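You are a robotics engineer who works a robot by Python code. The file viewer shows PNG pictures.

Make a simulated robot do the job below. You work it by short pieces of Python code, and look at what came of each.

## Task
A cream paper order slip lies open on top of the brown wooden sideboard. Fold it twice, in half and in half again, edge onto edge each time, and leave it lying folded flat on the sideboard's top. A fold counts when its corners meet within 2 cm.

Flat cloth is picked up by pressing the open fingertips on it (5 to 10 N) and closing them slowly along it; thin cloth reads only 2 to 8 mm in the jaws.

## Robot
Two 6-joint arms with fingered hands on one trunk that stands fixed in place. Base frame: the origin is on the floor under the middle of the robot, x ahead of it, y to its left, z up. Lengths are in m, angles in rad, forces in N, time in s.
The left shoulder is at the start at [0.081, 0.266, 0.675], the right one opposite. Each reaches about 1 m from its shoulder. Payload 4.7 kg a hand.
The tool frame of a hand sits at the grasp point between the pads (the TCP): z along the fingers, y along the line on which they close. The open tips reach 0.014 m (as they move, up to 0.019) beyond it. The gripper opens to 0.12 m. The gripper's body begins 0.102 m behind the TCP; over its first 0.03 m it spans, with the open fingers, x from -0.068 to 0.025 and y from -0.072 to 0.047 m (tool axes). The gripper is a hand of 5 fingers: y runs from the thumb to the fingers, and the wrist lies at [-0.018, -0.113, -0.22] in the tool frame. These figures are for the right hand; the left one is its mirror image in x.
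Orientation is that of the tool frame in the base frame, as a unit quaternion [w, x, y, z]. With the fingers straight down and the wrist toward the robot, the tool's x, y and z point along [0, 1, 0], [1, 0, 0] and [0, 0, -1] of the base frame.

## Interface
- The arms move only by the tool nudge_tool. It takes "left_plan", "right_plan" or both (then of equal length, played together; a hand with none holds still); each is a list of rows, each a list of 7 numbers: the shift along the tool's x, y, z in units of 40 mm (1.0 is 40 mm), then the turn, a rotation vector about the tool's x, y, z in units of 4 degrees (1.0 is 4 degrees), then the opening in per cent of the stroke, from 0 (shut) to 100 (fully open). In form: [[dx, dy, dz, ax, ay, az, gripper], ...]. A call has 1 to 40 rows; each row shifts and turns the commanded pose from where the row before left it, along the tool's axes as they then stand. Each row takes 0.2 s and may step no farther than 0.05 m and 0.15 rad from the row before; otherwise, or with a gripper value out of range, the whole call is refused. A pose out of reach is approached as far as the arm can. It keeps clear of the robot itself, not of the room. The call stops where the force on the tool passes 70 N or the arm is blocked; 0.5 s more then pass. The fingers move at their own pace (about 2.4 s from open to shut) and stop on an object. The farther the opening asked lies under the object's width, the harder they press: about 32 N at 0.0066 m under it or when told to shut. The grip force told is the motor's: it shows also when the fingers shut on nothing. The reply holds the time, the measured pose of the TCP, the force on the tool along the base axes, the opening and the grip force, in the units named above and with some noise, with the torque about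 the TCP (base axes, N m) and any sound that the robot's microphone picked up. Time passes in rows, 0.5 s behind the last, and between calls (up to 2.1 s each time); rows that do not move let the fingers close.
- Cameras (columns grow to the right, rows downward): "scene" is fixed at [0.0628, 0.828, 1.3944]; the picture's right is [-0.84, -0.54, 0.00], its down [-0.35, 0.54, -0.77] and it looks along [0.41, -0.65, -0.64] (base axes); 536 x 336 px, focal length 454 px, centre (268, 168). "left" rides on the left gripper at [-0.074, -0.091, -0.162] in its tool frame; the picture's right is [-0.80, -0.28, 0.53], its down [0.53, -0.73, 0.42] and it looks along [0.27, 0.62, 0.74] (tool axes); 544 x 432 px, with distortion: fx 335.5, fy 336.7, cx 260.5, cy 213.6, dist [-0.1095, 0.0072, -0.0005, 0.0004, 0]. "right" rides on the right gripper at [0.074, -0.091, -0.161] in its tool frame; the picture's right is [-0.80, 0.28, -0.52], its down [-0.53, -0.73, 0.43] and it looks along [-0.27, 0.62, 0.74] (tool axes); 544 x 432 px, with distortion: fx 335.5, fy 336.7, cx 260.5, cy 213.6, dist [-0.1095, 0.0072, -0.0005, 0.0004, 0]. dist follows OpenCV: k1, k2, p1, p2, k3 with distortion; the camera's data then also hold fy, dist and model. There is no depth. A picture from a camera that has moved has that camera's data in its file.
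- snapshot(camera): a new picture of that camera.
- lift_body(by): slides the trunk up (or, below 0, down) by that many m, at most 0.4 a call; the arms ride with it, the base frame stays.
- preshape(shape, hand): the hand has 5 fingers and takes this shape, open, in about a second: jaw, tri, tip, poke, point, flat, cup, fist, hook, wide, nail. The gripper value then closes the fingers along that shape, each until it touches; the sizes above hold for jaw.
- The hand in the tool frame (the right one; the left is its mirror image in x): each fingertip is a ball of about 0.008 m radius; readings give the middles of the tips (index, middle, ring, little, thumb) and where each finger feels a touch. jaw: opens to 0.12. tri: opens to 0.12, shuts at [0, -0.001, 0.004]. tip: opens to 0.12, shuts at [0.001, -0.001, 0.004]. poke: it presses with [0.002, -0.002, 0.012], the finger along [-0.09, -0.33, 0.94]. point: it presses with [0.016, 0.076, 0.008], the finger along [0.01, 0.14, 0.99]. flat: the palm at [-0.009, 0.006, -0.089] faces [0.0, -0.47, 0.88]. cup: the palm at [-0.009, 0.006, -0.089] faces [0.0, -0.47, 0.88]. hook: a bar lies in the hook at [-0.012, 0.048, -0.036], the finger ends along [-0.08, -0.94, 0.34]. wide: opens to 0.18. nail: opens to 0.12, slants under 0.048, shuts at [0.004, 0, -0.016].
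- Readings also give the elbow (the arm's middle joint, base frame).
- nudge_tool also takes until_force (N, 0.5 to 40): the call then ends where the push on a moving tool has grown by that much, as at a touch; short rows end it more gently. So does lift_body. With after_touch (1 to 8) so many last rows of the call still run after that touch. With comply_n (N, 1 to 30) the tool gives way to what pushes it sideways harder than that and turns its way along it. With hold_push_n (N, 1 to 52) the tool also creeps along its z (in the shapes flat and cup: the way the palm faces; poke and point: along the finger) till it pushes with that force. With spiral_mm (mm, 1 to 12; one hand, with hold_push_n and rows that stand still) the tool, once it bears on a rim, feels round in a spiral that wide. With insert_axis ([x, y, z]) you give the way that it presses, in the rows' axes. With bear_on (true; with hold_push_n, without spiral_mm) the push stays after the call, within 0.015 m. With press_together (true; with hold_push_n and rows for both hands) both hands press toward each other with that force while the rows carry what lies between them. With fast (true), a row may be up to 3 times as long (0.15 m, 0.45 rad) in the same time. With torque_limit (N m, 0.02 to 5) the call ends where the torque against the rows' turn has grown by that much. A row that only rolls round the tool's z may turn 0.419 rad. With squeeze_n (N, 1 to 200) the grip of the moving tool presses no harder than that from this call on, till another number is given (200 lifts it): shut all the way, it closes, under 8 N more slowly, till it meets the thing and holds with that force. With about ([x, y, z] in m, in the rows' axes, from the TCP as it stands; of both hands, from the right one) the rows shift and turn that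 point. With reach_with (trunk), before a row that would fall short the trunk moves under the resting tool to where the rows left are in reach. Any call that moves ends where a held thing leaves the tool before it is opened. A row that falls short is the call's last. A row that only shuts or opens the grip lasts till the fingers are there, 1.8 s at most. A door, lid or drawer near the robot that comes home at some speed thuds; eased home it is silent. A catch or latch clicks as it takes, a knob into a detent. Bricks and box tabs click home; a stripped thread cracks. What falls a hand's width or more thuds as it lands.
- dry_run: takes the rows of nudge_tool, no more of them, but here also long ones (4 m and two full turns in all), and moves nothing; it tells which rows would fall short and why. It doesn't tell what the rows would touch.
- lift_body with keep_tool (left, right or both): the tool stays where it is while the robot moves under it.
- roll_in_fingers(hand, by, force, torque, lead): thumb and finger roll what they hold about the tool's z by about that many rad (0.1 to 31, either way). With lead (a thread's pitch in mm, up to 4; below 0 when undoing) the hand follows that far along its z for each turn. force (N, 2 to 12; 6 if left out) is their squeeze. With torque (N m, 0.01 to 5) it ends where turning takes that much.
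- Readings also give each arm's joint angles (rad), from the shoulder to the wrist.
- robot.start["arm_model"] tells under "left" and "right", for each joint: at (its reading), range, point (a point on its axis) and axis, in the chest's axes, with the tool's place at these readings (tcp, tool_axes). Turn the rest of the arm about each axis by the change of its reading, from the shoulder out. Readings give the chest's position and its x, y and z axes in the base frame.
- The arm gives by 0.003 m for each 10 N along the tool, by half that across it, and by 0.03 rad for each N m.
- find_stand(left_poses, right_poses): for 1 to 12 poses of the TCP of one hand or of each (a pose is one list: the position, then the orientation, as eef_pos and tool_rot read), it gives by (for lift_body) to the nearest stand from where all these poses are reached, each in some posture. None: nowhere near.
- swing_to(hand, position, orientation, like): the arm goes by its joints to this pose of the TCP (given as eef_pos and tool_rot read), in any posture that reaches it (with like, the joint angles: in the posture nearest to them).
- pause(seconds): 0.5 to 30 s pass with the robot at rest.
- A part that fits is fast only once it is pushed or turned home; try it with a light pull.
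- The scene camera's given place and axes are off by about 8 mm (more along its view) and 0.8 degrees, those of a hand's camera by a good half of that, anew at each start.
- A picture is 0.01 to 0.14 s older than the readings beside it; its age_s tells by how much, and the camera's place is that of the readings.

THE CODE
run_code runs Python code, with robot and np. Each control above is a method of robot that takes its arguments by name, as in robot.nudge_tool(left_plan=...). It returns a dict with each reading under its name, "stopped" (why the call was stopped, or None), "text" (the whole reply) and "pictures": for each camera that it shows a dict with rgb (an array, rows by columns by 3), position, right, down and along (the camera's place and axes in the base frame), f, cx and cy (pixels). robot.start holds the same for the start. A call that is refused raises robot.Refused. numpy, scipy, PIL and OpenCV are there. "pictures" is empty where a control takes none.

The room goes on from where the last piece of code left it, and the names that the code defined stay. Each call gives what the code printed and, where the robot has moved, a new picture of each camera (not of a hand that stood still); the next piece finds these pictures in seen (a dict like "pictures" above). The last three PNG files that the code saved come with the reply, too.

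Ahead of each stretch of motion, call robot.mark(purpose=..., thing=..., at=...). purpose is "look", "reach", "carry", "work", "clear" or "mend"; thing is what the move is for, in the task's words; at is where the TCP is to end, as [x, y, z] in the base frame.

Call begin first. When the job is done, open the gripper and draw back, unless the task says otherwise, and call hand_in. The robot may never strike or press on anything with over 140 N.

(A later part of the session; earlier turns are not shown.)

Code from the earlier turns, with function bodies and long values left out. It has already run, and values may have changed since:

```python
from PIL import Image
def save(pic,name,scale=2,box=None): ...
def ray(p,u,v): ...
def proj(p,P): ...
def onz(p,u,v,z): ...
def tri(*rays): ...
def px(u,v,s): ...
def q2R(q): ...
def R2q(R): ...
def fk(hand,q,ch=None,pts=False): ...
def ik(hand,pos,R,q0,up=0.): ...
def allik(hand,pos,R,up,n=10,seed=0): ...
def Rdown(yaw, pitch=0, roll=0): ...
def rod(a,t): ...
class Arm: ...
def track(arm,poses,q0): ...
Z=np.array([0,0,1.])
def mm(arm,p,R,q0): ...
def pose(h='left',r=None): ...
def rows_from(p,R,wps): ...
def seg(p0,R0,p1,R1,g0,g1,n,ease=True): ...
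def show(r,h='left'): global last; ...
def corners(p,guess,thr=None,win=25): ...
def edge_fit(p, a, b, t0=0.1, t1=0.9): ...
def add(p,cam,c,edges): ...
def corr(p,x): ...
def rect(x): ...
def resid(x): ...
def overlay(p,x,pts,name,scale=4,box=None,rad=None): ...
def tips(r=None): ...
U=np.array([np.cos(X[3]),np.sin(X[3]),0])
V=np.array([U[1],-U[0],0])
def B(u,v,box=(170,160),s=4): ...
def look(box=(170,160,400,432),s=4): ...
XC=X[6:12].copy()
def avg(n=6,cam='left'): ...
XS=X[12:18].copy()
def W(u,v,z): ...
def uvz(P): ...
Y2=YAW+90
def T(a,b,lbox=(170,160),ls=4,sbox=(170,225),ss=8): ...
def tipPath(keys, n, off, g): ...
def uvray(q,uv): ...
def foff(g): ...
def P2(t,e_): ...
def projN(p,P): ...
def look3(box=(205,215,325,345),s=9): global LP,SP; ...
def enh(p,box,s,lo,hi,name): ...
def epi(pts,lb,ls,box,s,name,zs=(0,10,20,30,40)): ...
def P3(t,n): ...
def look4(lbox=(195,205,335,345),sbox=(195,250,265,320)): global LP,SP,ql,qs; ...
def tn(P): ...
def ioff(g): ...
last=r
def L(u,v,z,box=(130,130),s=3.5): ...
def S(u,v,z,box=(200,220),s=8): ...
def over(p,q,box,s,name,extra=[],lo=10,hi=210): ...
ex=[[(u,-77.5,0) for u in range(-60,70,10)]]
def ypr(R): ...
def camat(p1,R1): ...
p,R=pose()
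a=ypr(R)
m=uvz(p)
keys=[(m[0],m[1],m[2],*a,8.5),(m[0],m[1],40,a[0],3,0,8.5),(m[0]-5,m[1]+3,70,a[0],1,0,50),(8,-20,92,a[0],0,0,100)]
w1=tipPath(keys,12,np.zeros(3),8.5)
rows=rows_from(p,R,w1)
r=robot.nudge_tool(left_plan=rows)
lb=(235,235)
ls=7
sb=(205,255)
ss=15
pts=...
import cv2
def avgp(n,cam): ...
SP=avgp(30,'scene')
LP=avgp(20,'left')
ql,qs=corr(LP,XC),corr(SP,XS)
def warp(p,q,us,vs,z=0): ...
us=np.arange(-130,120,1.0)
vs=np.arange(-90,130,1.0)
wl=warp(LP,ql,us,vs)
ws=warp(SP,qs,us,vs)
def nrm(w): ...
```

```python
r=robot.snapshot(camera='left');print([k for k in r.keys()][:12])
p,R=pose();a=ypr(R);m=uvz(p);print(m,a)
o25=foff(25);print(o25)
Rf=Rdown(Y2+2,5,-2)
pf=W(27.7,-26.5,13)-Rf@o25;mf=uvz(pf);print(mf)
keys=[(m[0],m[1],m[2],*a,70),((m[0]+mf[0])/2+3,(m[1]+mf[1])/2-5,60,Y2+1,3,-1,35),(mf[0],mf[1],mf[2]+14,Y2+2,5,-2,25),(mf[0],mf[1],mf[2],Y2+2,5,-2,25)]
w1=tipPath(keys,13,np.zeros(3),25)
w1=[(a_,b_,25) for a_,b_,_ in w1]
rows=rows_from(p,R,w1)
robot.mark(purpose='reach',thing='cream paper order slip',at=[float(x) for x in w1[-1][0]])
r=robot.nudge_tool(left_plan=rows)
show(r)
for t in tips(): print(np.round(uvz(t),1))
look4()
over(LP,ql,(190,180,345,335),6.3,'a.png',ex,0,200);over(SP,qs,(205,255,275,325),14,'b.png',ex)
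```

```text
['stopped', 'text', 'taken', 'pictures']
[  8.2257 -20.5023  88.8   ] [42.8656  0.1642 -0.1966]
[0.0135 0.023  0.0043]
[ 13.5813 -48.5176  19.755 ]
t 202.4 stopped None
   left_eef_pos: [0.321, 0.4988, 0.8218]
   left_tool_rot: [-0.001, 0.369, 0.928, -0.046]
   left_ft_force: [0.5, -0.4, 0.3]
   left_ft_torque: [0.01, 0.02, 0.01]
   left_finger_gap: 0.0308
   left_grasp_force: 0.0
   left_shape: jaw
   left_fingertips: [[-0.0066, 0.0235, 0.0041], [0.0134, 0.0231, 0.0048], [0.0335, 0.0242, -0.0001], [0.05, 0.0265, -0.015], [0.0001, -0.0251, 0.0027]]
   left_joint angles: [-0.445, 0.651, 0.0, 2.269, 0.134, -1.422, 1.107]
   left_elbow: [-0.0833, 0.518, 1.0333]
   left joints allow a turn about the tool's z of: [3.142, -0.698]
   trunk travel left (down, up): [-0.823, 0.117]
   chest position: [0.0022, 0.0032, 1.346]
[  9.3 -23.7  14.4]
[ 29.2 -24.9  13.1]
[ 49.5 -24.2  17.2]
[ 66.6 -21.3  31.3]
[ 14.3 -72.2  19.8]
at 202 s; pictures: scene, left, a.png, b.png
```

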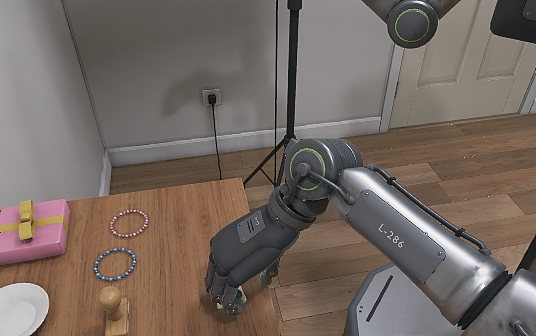

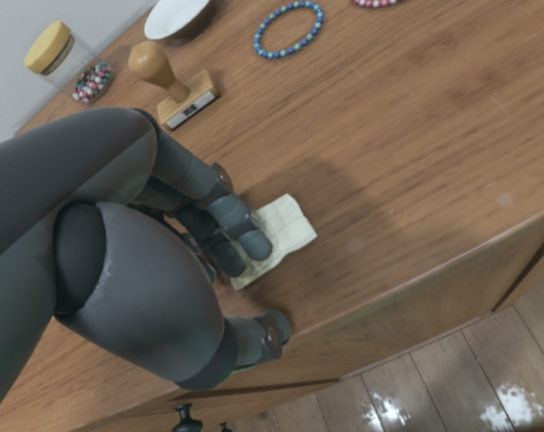

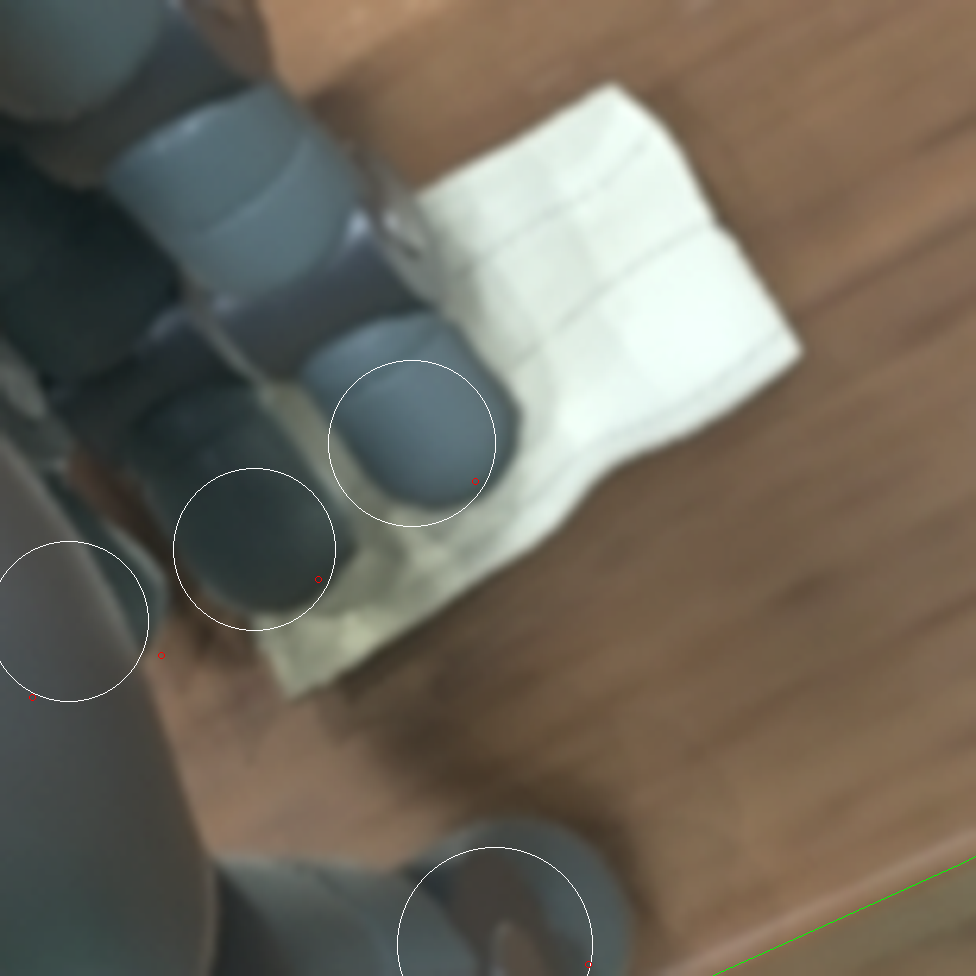

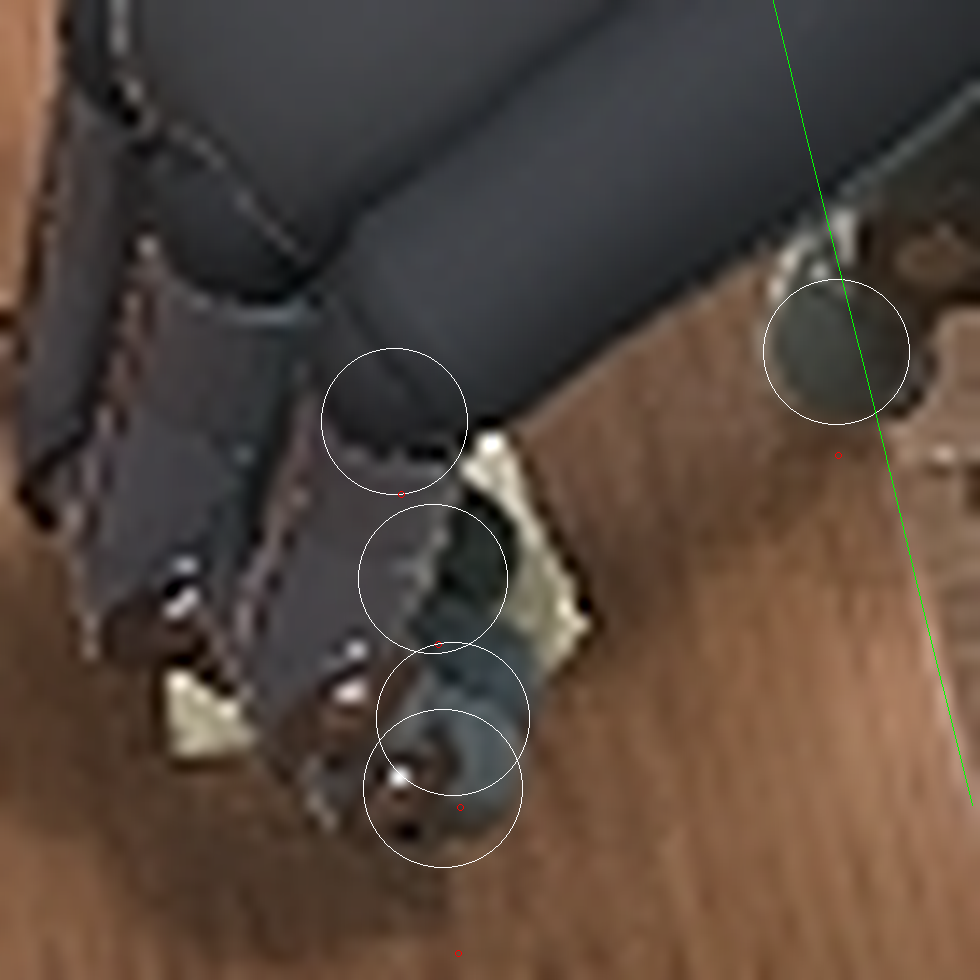

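```python
p,R=pose()
p1=p+(-1*U-0.8*V-4*Z)/1000
robot.mark(purpose='work',thing='cream paper order slip',at=[float(x) for x in p1])
rows=rows_from(p,R,[((p+p1)/2,R,25),(p1,R,25)])+[[0,0,0,0,0,0,25]]*6
r=robot.nudge_tool(left_plan=rows,hold_push_n=22)
show(r)
for t in tips(): print(np.round(uvz(t),1))
look4()
over(LP,ql,(190,180,345,335),6.3,'a.png',ex,0,200);over(SP,qs,(205,255,275,325),14,'b.png',ex)
```

```text
t 204.6 stopped None
   left_eef_pos: [0.322, 0.497, 0.8152]
   left_tool_rot: [0.005, 0.37, 0.928, -0.037]
   left_ft_force: [-2.8, 3.2, 23.2]
   left_mean force: [-1.27, 4.21, 22.59]
   left_ft_torque: [0.35, -0.37, 0.12]
   left_finger_gap: 0.0303
   left_grasp_force: 0.0
   left_shape: jaw
   left_fingertips: [[-0.0072, 0.0217, 0.0049], [0.0128, 0.0221, 0.0032], [0.0335, 0.0242, -0.0001], [0.05, 0.0265, -0.015], [0.0001, -0.0251, 0.0027]]
   left_joint angles: [-0.449, 0.62, 0.0, 2.251, 0.094, -1.393, 1.089]
   left_elbow: [-0.0837, 0.5059, 1.0271]
   left joints allow a turn about the tool's z of: [3.142, -0.698]
   trunk travel left (down, up): [-0.823, 0.117]
   chest position: [0.0004, 0.0005, 1.3463]
[  6.6 -26.    7.7]
[ 26.6 -26.2   8.6]
[ 47.5 -24.6  11. ]
[ 64.6 -22.   25.1]
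[ 12.4 -72.8  12.6]
at 205 s; pictures: scene, left, a.png, b.png
```

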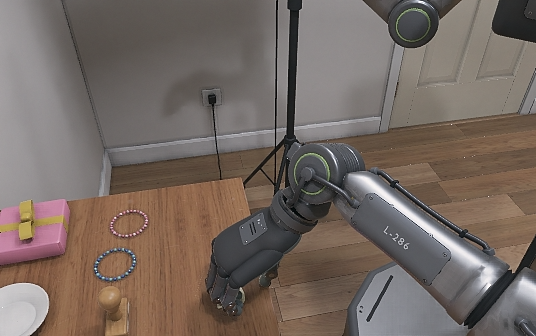

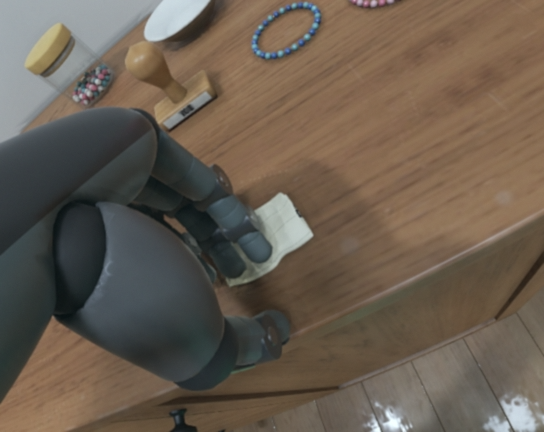

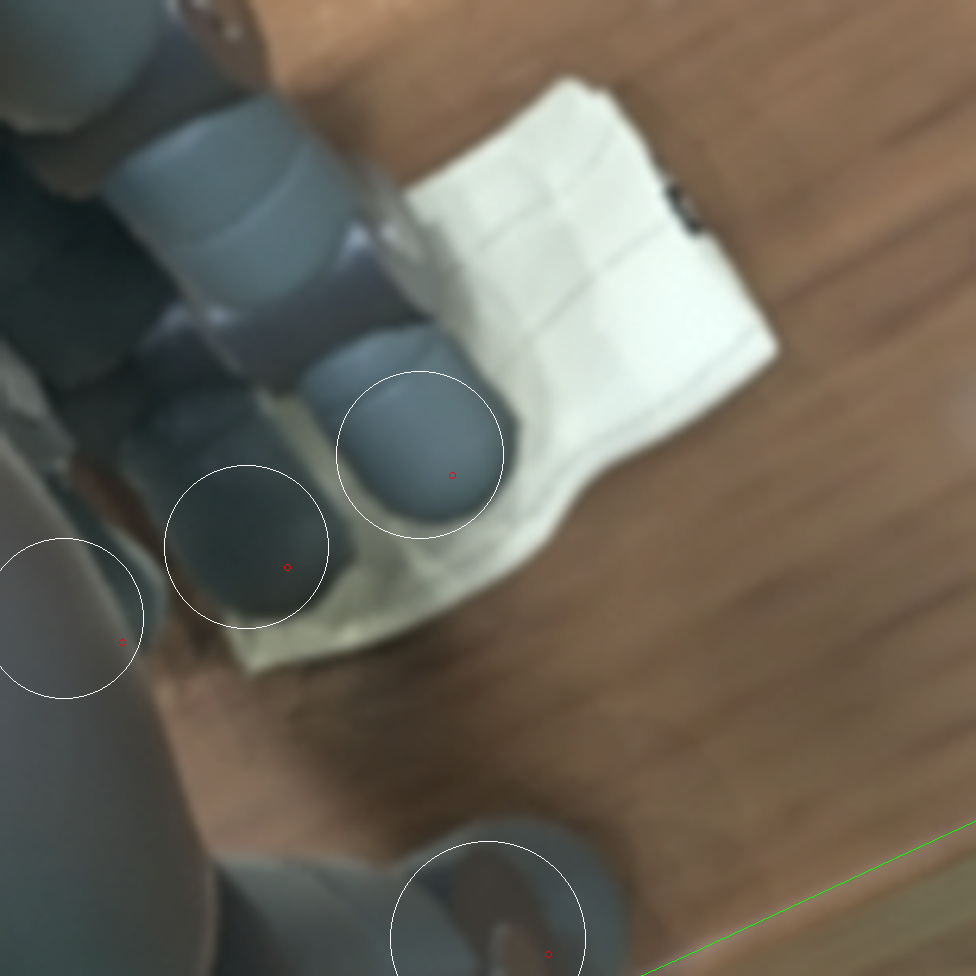

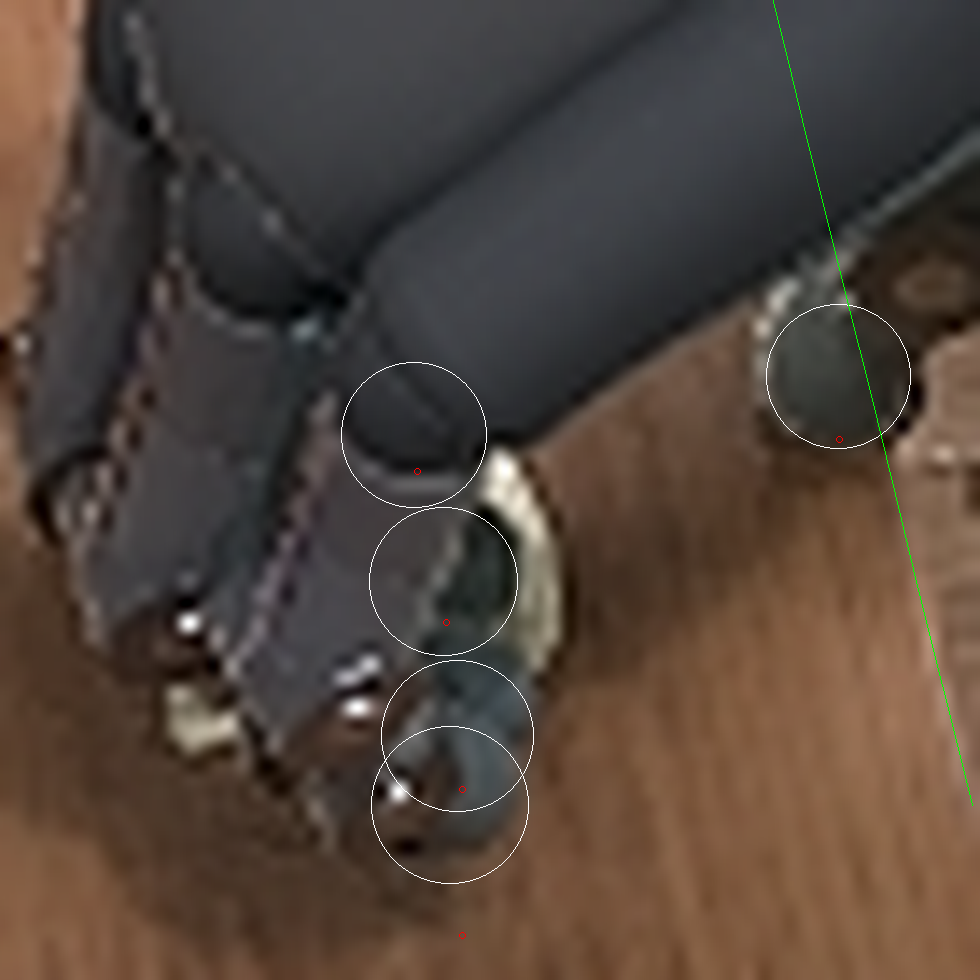

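```python
p,R=pose();a=ypr(R);m=uvz(p);print(m,a)
keys=[(m[0],m[1],m[2],*a,25),(m[0],m[1],45,a[0],4,-1,25),(m[0]-1,m[1]+12,78,a[0]-1,1,0,60),(8,-20,99,Y2-1,0,0,100)]
w1=tipPath(keys,12,np.zeros(3),25)
rows=rows_from(p,R,w1)
robot.mark(purpose='clear',thing='cream paper order slip',at=[float(x) for x in w1[-1][0]])
r=robot.nudge_tool(left_plan=rows)
show(r)
SP=avgp(30,'scene');LP=avgp(16,'left');ql,qs=corr(LP,XC),corr(SP,XS)
lb=(250,245);ls=8;sb=(205,255);ss=15
enh(LP,(250,245,372,367),8,40,240,'a.png');enh(SP,(205,255,270,320),15,30,255,'b.png')
def rect(name='c.png'):
    us=np.arange(-50,66,0.2);vs=np.arange(-60,40,0.2)
    uu=np.arange(-50,66.1,2.0);vv=np.arange(-60,40.1,2.0);out=[]
    for p_,q_ in ((LP,ql),(SP,qs)):
        M=np.array([[proj(q_,W(u,v,0)) for u in uu] for v in vv],np.float32)
        gx,gy=np.meshgrid((us+50)/2,(vs+60)/2);M=cv2.remap(M,gx.astype(np.float32),gy.astype(np.float32),cv2.INTER_LINEAR)
        out.append(cv2.remap(p_['rgbf'].astype(np.float32),M[...,0],M[...,1],cv2.INTER_LANCZOS4))
    Image.fromarray(np.clip((np.hstack(out)-40)*255/200,0,255).astype(np.uint8)).save(name)
rect()
```

```text
[ 13.2219 -47.5585  13.7   ] [46.4564  3.7272 -2.1065]
t 207.6 stopped None
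   left_eef_pos: [0.3461, 0.5122, 0.8921]
   left_tool_rot: [-0.006, 0.392, 0.92, -0.007]
   left_ft_force: [-0.2, 0.3, -0.4]
   left_ft_torque: [-0.02, -0.01, 0.0]
   left_finger_gap: 0.0876
   left_grasp_force: 0.0
   left_shape: jaw
   left_fingertips: [[-0.0071, 0.0532, 0.0047], [0.013, 0.0527, 0.005], [0.0328, 0.0533, 0.0002], [0.05, 0.053, -0.0158], [0.0002, -0.054, 0.0031]]
   left_joint angles: [-0.379, 0.812, 0.0, 2.389, 0.195, -1.56, 1.169]
   left_elbow: [-0.0446, 0.5723, 1.0682]
   left joints allow a turn about the tool's z of: [2.967, -0.524]
   trunk travel left (down, up): [-0.823, 0.117]
   chest position: [0.0035, 0.0029, 1.3468]
scene [0. 0. 0.] [0. 0. 0.]
left [0. 0. 0.] [0. 0. 0.]
at 208 s; pictures: scene, left, a.png, b.png, c.png
```

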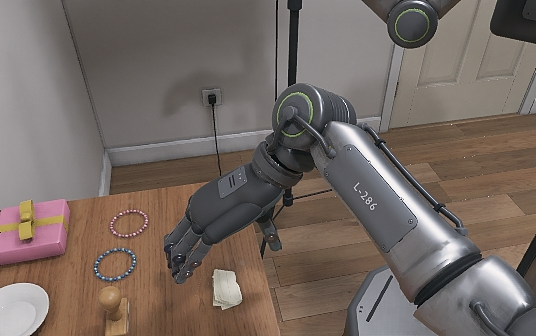

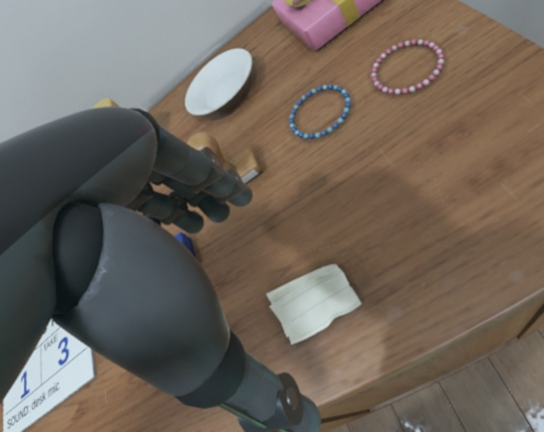

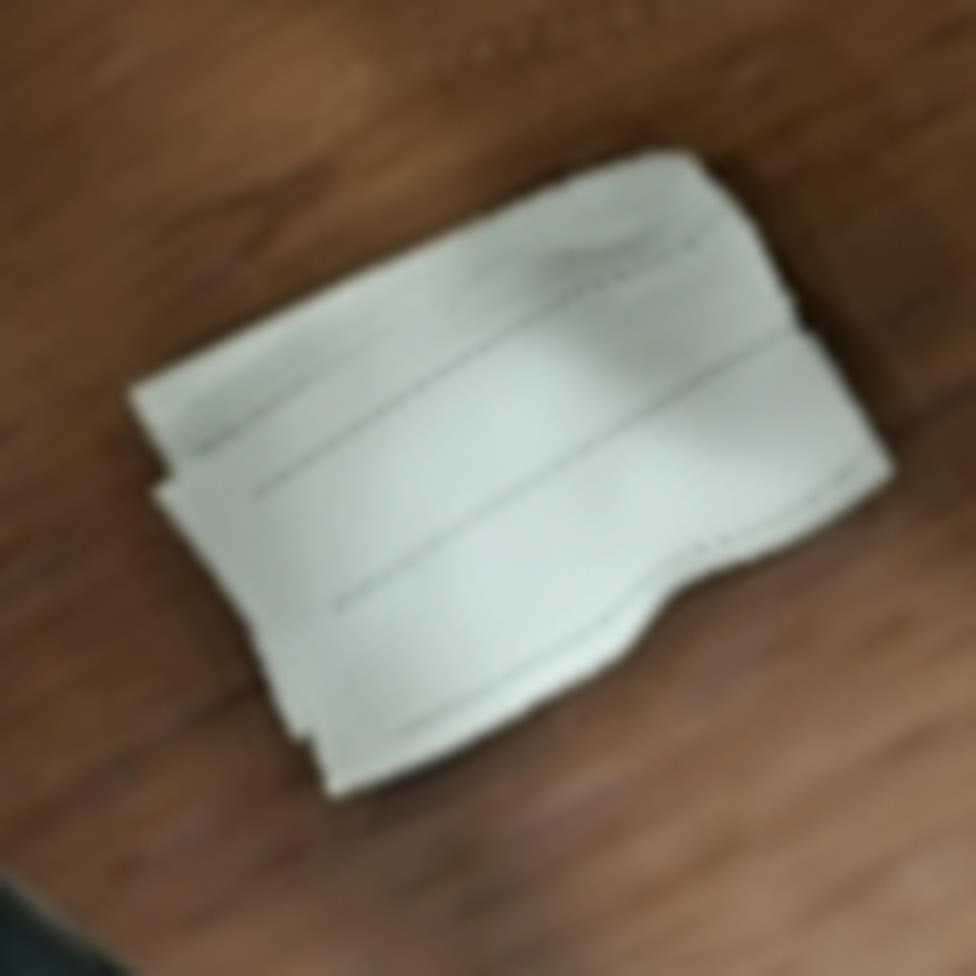

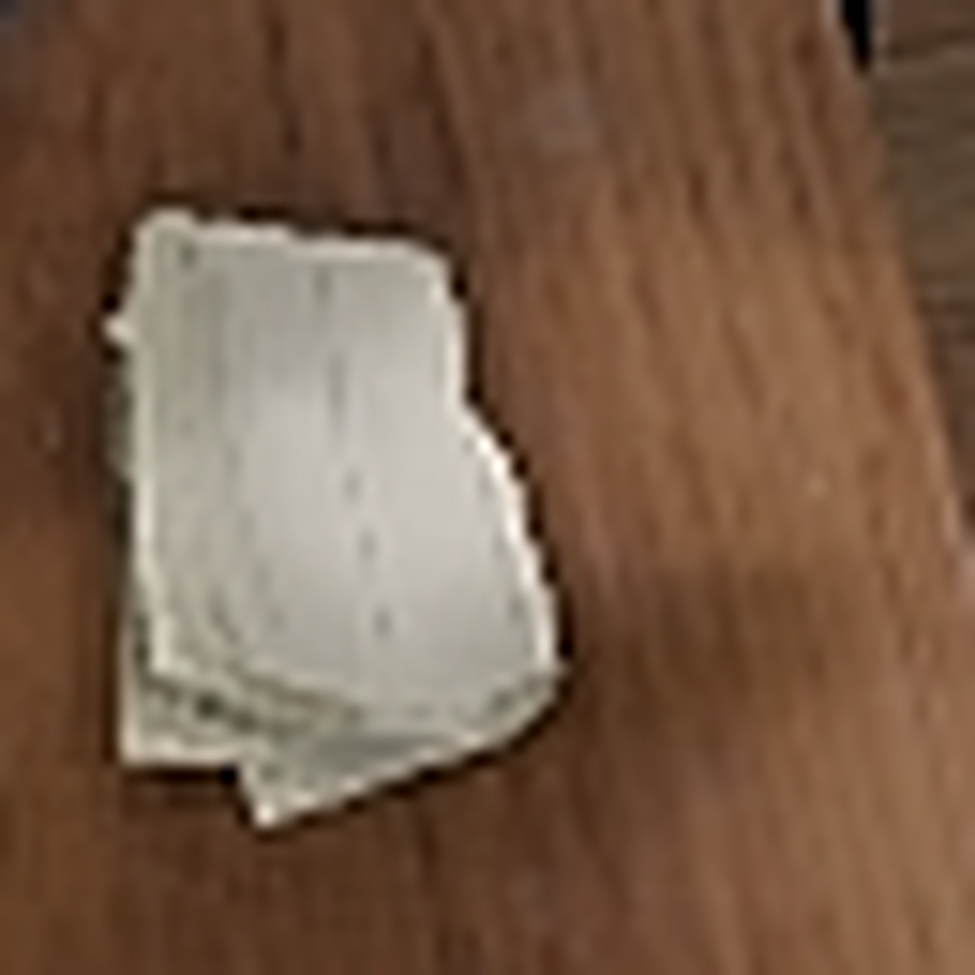

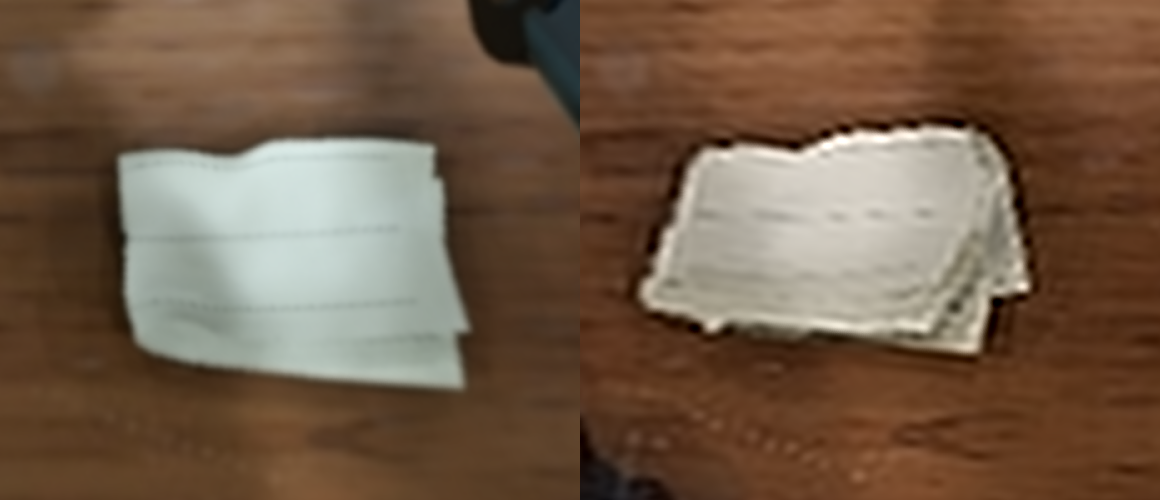

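```python
pts={'top -u':((688,152),(155,210)),'crease -u':((897,470),(440,255)),'crease far':((332,800),(560,680)),'top outer':((152,492),(222,650)),'top inner':((128,395),(158,668))}
for k,(a_,b_) in pts.items(): print(k,T(a_,b_,lb,ls,sb,ss))
for z in (1,3): print(z,'low inner',S(125,760,z,sb,ss),'low outer',S(260,825,z,sb,ss),'low -u',S(108,325,z,sb,ss))
# line points at several t: epipolar ticks
epi([(152,492),(250,625),(295,738),(262,497),(340,608),(405,730)],lb,ls,(208,280,250,314),24,'c.png',zs=(0,5,10,15,20))
epi([(688,152),(755,228),(800,325),(600,278),(650,402),(520,328)],lb,ls,(208,262,250,296),24,'a.png',zs=(0,5,10,15,20))
enh(SP,(208,280,250,314),24,80,230,'b.png')
```

```text
top -u (array([-25.6,   0.1,  16.6]), np.float64(0.7))
crease -u (array([-26.4, -29.5,  -0.3]), np.float64(0.6))
crease far (array([ 33.9, -33.5,   6.9]), np.float64(0.2))
top outer (array([34.1, -2. , 21.1]), np.float64(1.5))
top inner (array([33.6,  6.1, 21. ]), np.float64(0.5))
1 low inner [30.1 10.2  1. ] low outer [40.3 -2.1  1. ] low -u [-23.4   6.    1. ]
3 low inner [31.4 10.2  3. ] low outer [41.6 -2.1  3. ] low -u [-21.9   6.    3. ]
at 208 s; pictures: c.png, a.png, b.png
```

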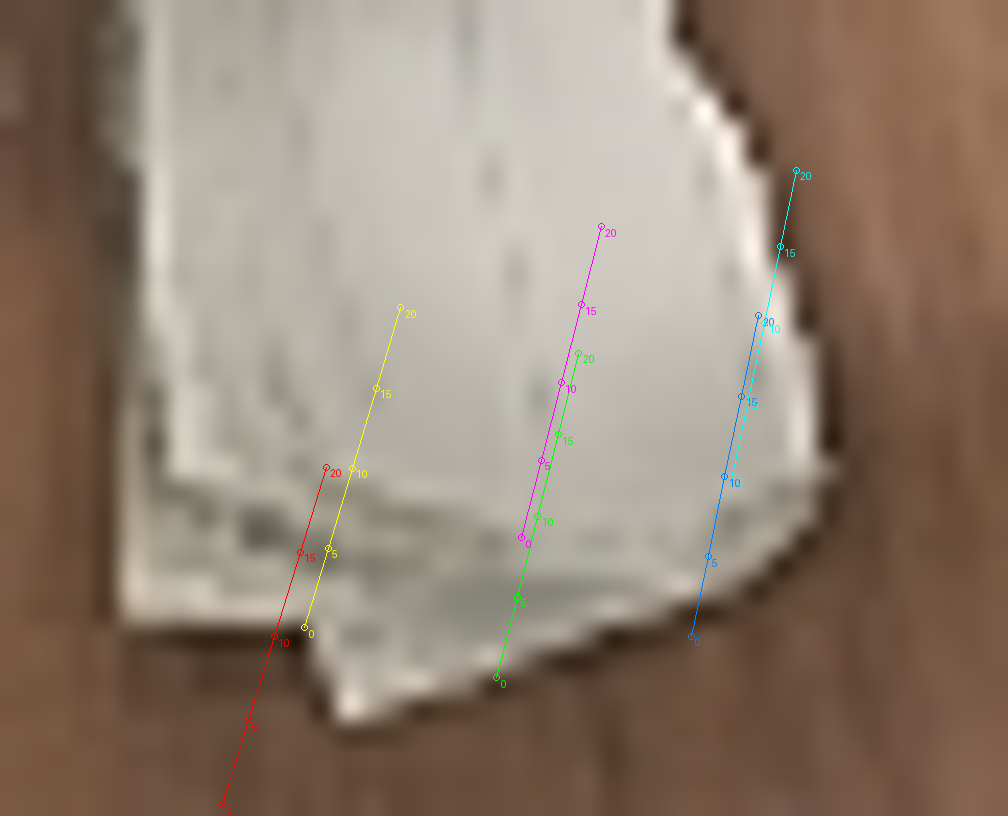

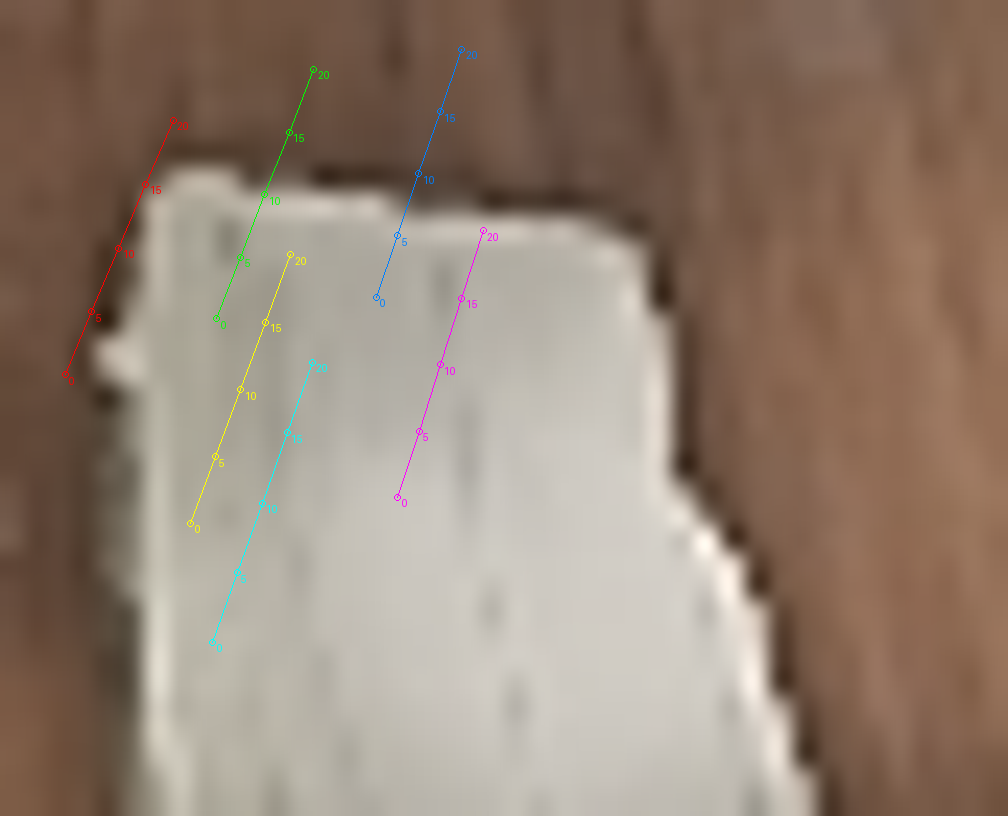

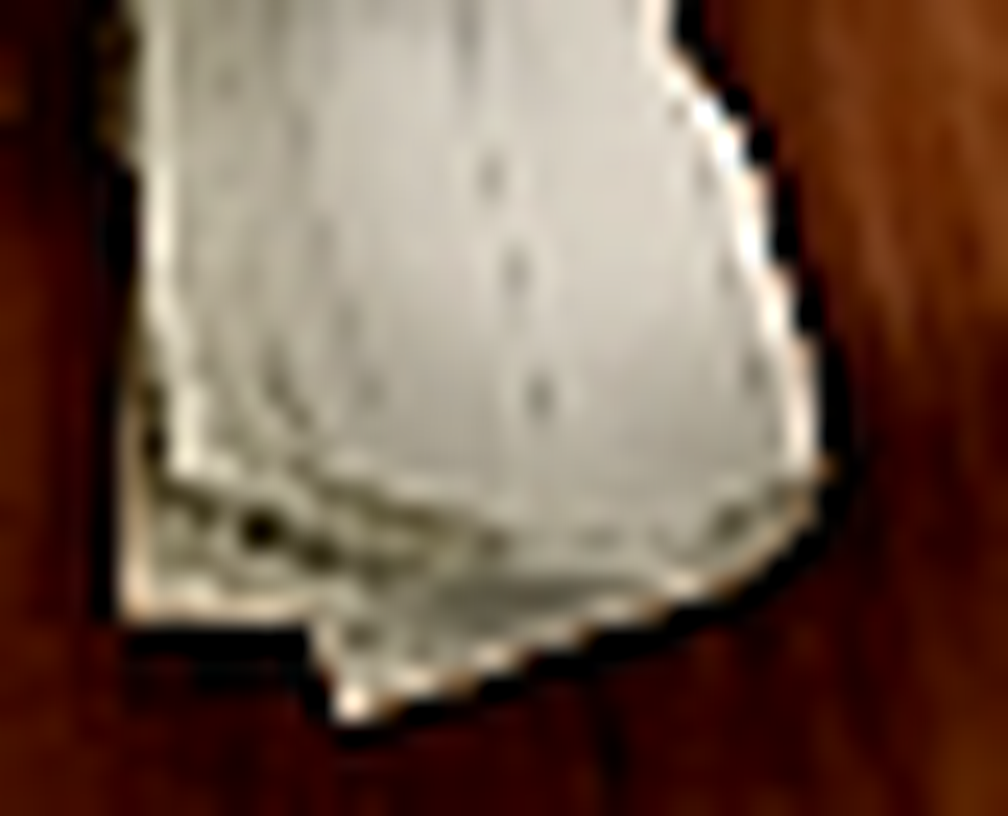

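```python
p,R=pose();a=ypr(R);m=uvz(p);print(m,a)
offi=np.array([-0.0069,0.0135,0.005])
Rf=Rdown(Y2+1,1,-0.5);mf=uvz(W(8,-8.5,40)-Rf@offi);print(mf)
w1=seg(p,R,W(*mf),Rf,8.5,8.5,11)
rows=rows_from(p,R,w1)
robot.mark(purpose='mend',thing='cream paper order slip',at=[float(x) for x in w1[-1][0]])
r=robot.nudge_tool(left_plan=rows)
show(r)
for t in tips(): print(np.round(uvz(t),1))
look4()
over(LP,ql,(200,200,360,345),6.3,'a.png',ex,0,200);over(SP,qs,(205,255,275,325),14,'b.png',ex)
```

```text
[  7.1719 -19.7153  90.6   ] [43.8464  1.0074  0.3181]
[ 14.7082 -22.0309  45.1745]
t 210.9 stopped None
   left_eef_pos: [0.3389, 0.5155, 0.8455]
   left_tool_rot: [0.002, 0.379, 0.925, -0.011]
   left_ft_force: [0.3, 0.2, -0.3]
   left_ft_torque: [-0.01, -0.01, 0.01]
   left_finger_gap: 0.0087
   left_grasp_force: 0.0
   left_shape: jaw
   left_fingertips: [[-0.0072, 0.0127, 0.0047], [0.0124, 0.0143, 0.0049], [0.0324, 0.0153, 0.0009], [0.0508, 0.0171, -0.0139], [-0.0002, -0.015, 0.0039]]
   left_joint angles: [-0.421, 0.709, 0.0, 2.29, 0.117, -1.436, 1.121]
   left_elbow: [-0.069, 0.5397, 1.0446]
   left joints allow a turn about the tool's z of: [2.967, -0.698]
   trunk travel left (down, up): [-0.823, 0.117]
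   chest position: [0.0034, 0.0027, 1.3468]
[ 7.5 -9.8 39.1]
[27.1 -8.5 38.7]
[47.2 -7.8 42.4]
[65.8 -6.  57. ]
[ 14.1 -37.6  40.4]
at 211 s; pictures: scene, left, a.png, b.png
```

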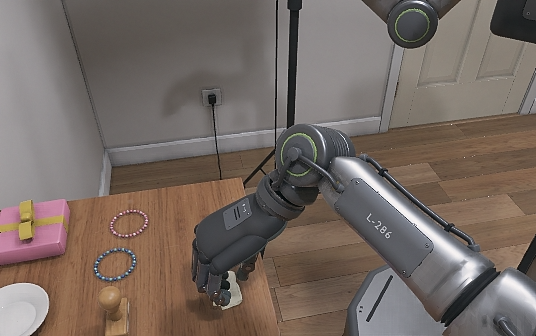

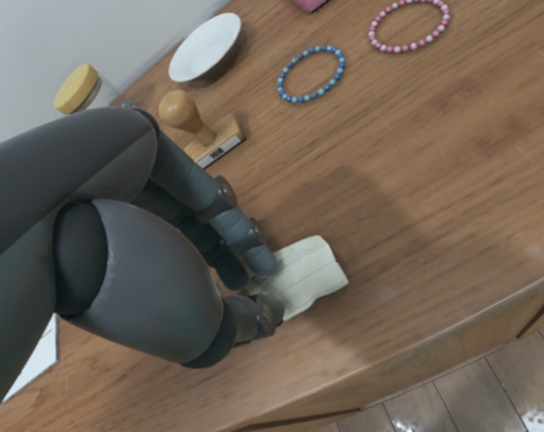

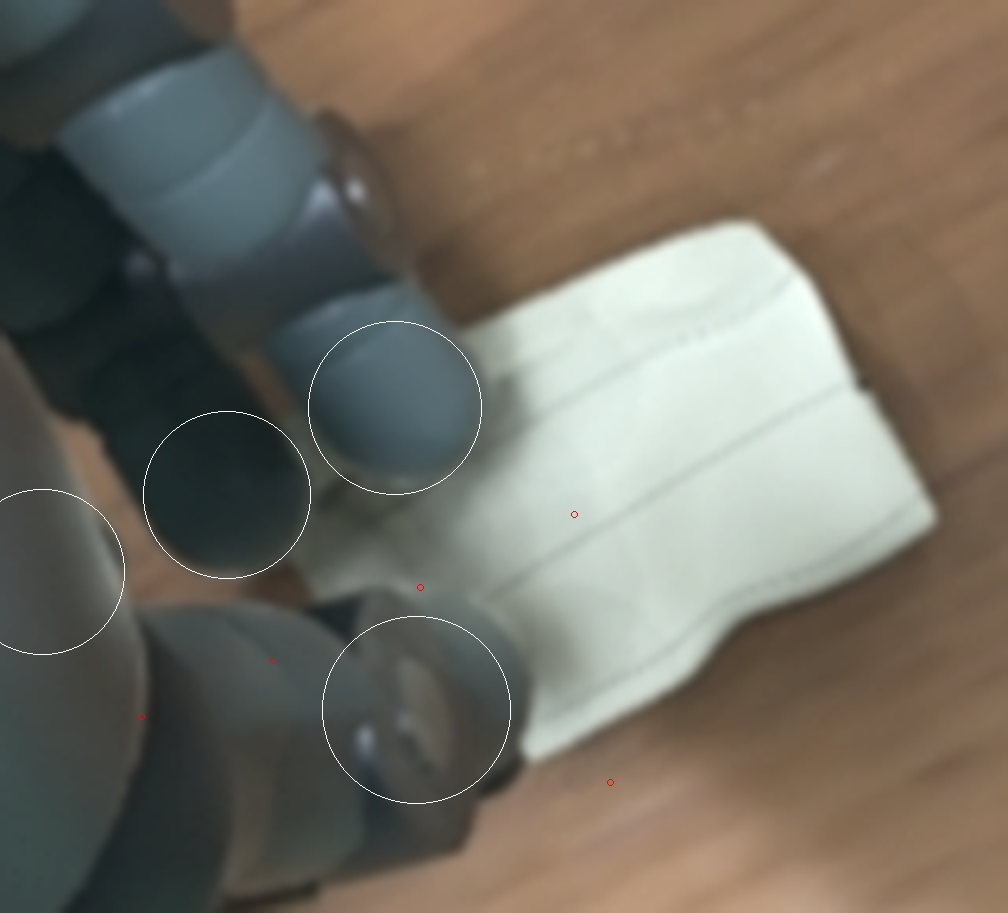

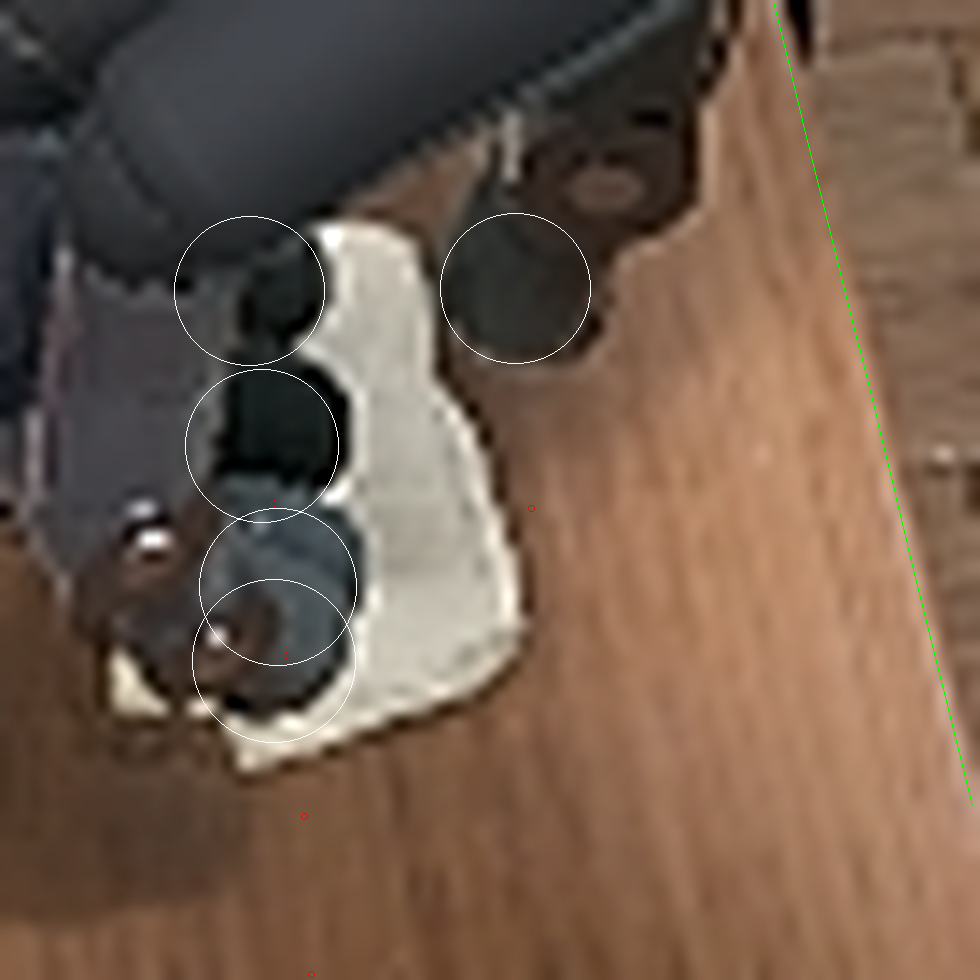

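```python
p,R=pose();a=ypr(R)
offi=np.array(last['left_fingertips'][0]);m=uvz(tips()[0])
keys=[(m[0],m[1],m[2],*a),(8,-6.8,26,Y2+1,1,-0.5),(8,-4.8,16.5,Y2+1,1,-0.5),(8,-3.2,9.3,Y2+1,1,-0.5)]
w1=tipPath(keys,7,offi,8.5)
rows=rows_from(p,R,w1)
robot.mark(purpose='mend',thing='cream paper order slip',at=[float(x) for x in w1[-1][0]])
r=robot.nudge_tool(left_plan=rows)
show(r)
for t in tips(): print(np.round(uvz(t),1))
look4()
lb=(200,200);ls=7;sb=(205,255);ss=14
over(LP,ql,(200,200,345,335),7,'a.png',ex,0,200);over(SP,qs,(205,255,275,325),14,'b.png',ex)
```

```text
t 212.6 stopped None
   left_eef_pos: [0.344, 0.5199, 0.8167]
   left_tool_rot: [-0.003, 0.38, 0.925, -0.01]
   left_ft_force: [-0.3, 0.0, 0.8]
   left_ft_torque: [0.03, -0.02, -0.05]
   left_finger_gap: 0.0086
   left_grasp_force: 0.1
   left_shape: jaw
   left_fingertips: [[-0.0072, 0.0127, 0.0047], [0.0124, 0.0143, 0.0049], [0.0324, 0.0153, 0.0009], [0.0508, 0.0171, -0.0139], [-0.0002, -0.015, 0.0039]]
   left_joint angles: [-0.414, 0.648, 0.0, 2.206, 0.075, -1.368, 1.068]
   left_elbow: [-0.0713, 0.519, 1.0267]
   left joints allow a turn about the tool's z of: [2.967, -0.873]
   trunk travel left (down, up): [-0.823, 0.117]
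   chest position: [0.0034, 0.0027, 1.3468]
[ 7.1 -3.1 10.3]
[26.7 -1.8 10. ]
[46.8 -1.  13.9]
[65.2  0.8 28.6]
[ 13.7 -30.9  11.6]
at 213 s; pictures: scene, left, a.png, b.png
```

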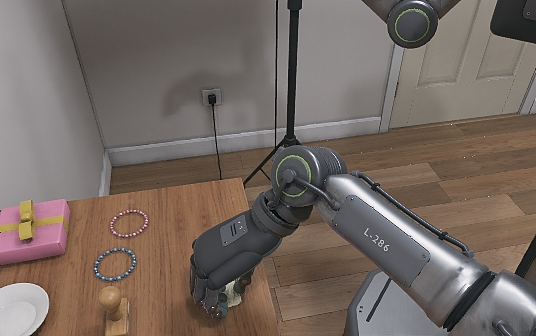

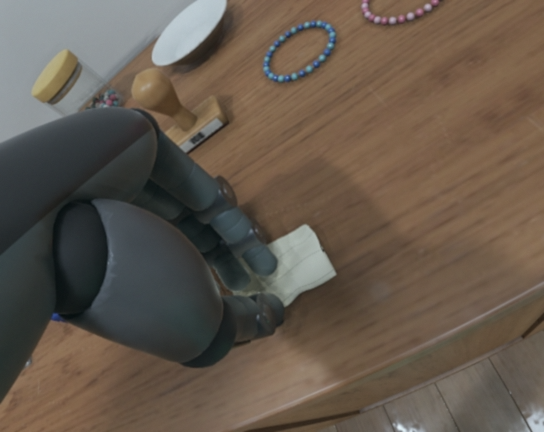

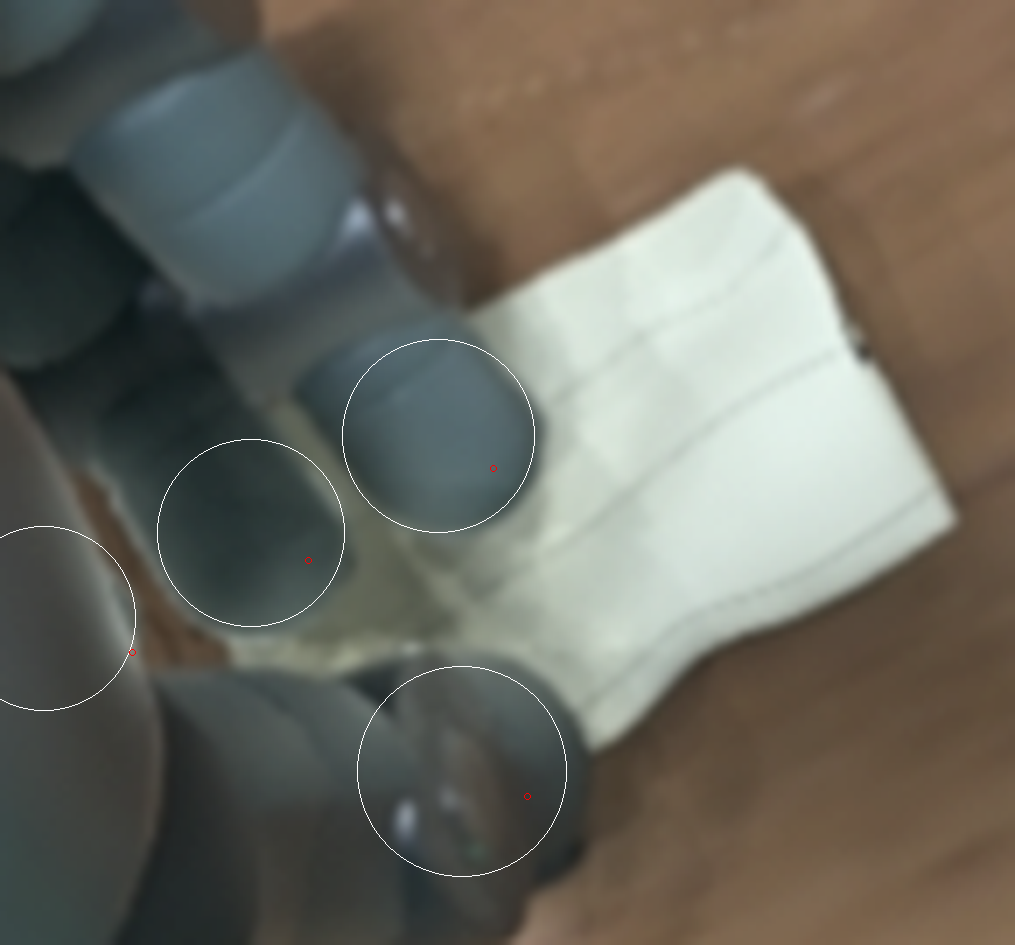

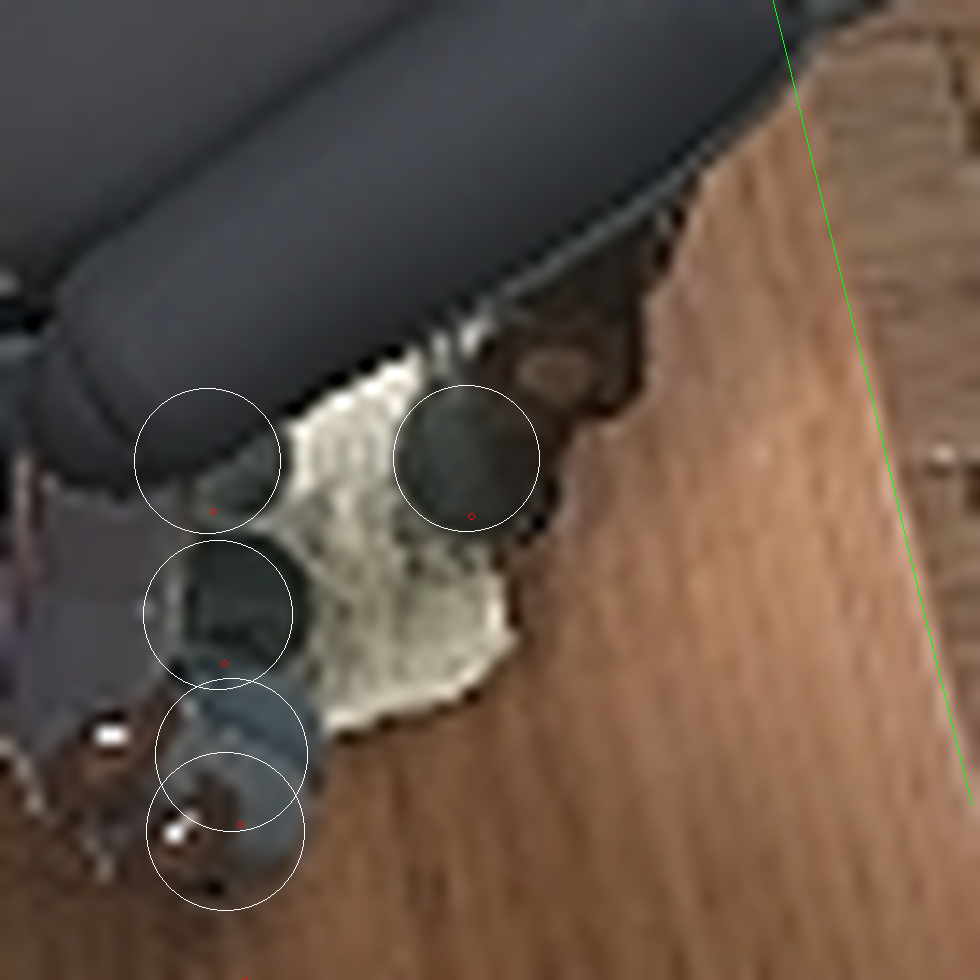

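```python
print([L(*a,2,lb,ls) for a in [(958,520),(592,750)]],S(515,635,4,sb,ss))
p,R=pose();a=ypr(R);print(a)
offi=np.array(last['left_fingertips'][0]);m=uvz(tips()[0])
keys=[(m[0],m[1],m[2],*a),(m[0],m[1]-12,m[2]-1,a[0]-0.7,2,-0.3),(m[0],m[1]-40,m[2]-1,a[0]-2,2,-0.3),(m[0],-67,m[2]-1,42.5,2,-0.3)]
w1=tipPath(keys,12,offi,8.5)
rows=[[0,0,0.02,0,0,0,8.5]]+rows_from(p,R,w1)
robot.mark(purpose='mend',thing='cream paper order slip',at=[float(x) for x in w1[-1][0]])
r=robot.nudge_tool(left_plan=rows,hold_push_n=3.5)
show(r)
for t in tips(): print(np.round(uvz(t),1))
look4()
sb=(235,255)
over(LP,ql,(200,200,345,335),7,'a.png',ex,0,200);over(SP,qs,(235,255,305,325),14,'b.png',ex)
```

```text
[array([-27.8, -28. ,   2. ]), array([  6.7, -30.4,   2. ])] [ 31.9 -33.1   4. ]
[45.332   1.1905 -0.1175]
t 215.8 stopped None
   left_eef_pos: [0.2978, 0.4764, 0.8154]
   left_tool_rot: [-0.004, 0.401, 0.916, -0.018]
   left_ft_force: [0.4, -0.2, 1.7]
   left_ft_torque: [0.02, 0.02, -0.01]
   left_finger_gap: 0.01
   left_grasp_force: 0.1
   left_shape: jaw
   left_fingertips: [[-0.0067, 0.0138, 0.0038], [0.0132, 0.0136, 0.003], [0.0324, 0.0153, 0.0009], [0.0508, 0.0171, -0.0139], [-0.0002, -0.015, 0.0039]]
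   left_joint angles: [-0.517, 0.536, 0.0, 2.314, 0.009, -1.365, 0.979]
   left_elbow: [-0.1182, 0.4684, 1.0194]
   left joints allow a turn about the tool's z of: [2.967, -0.873]
   trunk travel left (down, up): [-0.823, 0.117]
   chest position: [0.0035, 0.0021, 1.3465]
[  8.3 -65.8   9.7]
[ 28.2 -65.4  10.3]
[ 47.4 -63.   12.2]
[ 65.8 -60.1  26.8]
[ 15.7 -94.4  10.5]
at 216 s; pictures: scene, left, a.png, b.png
```

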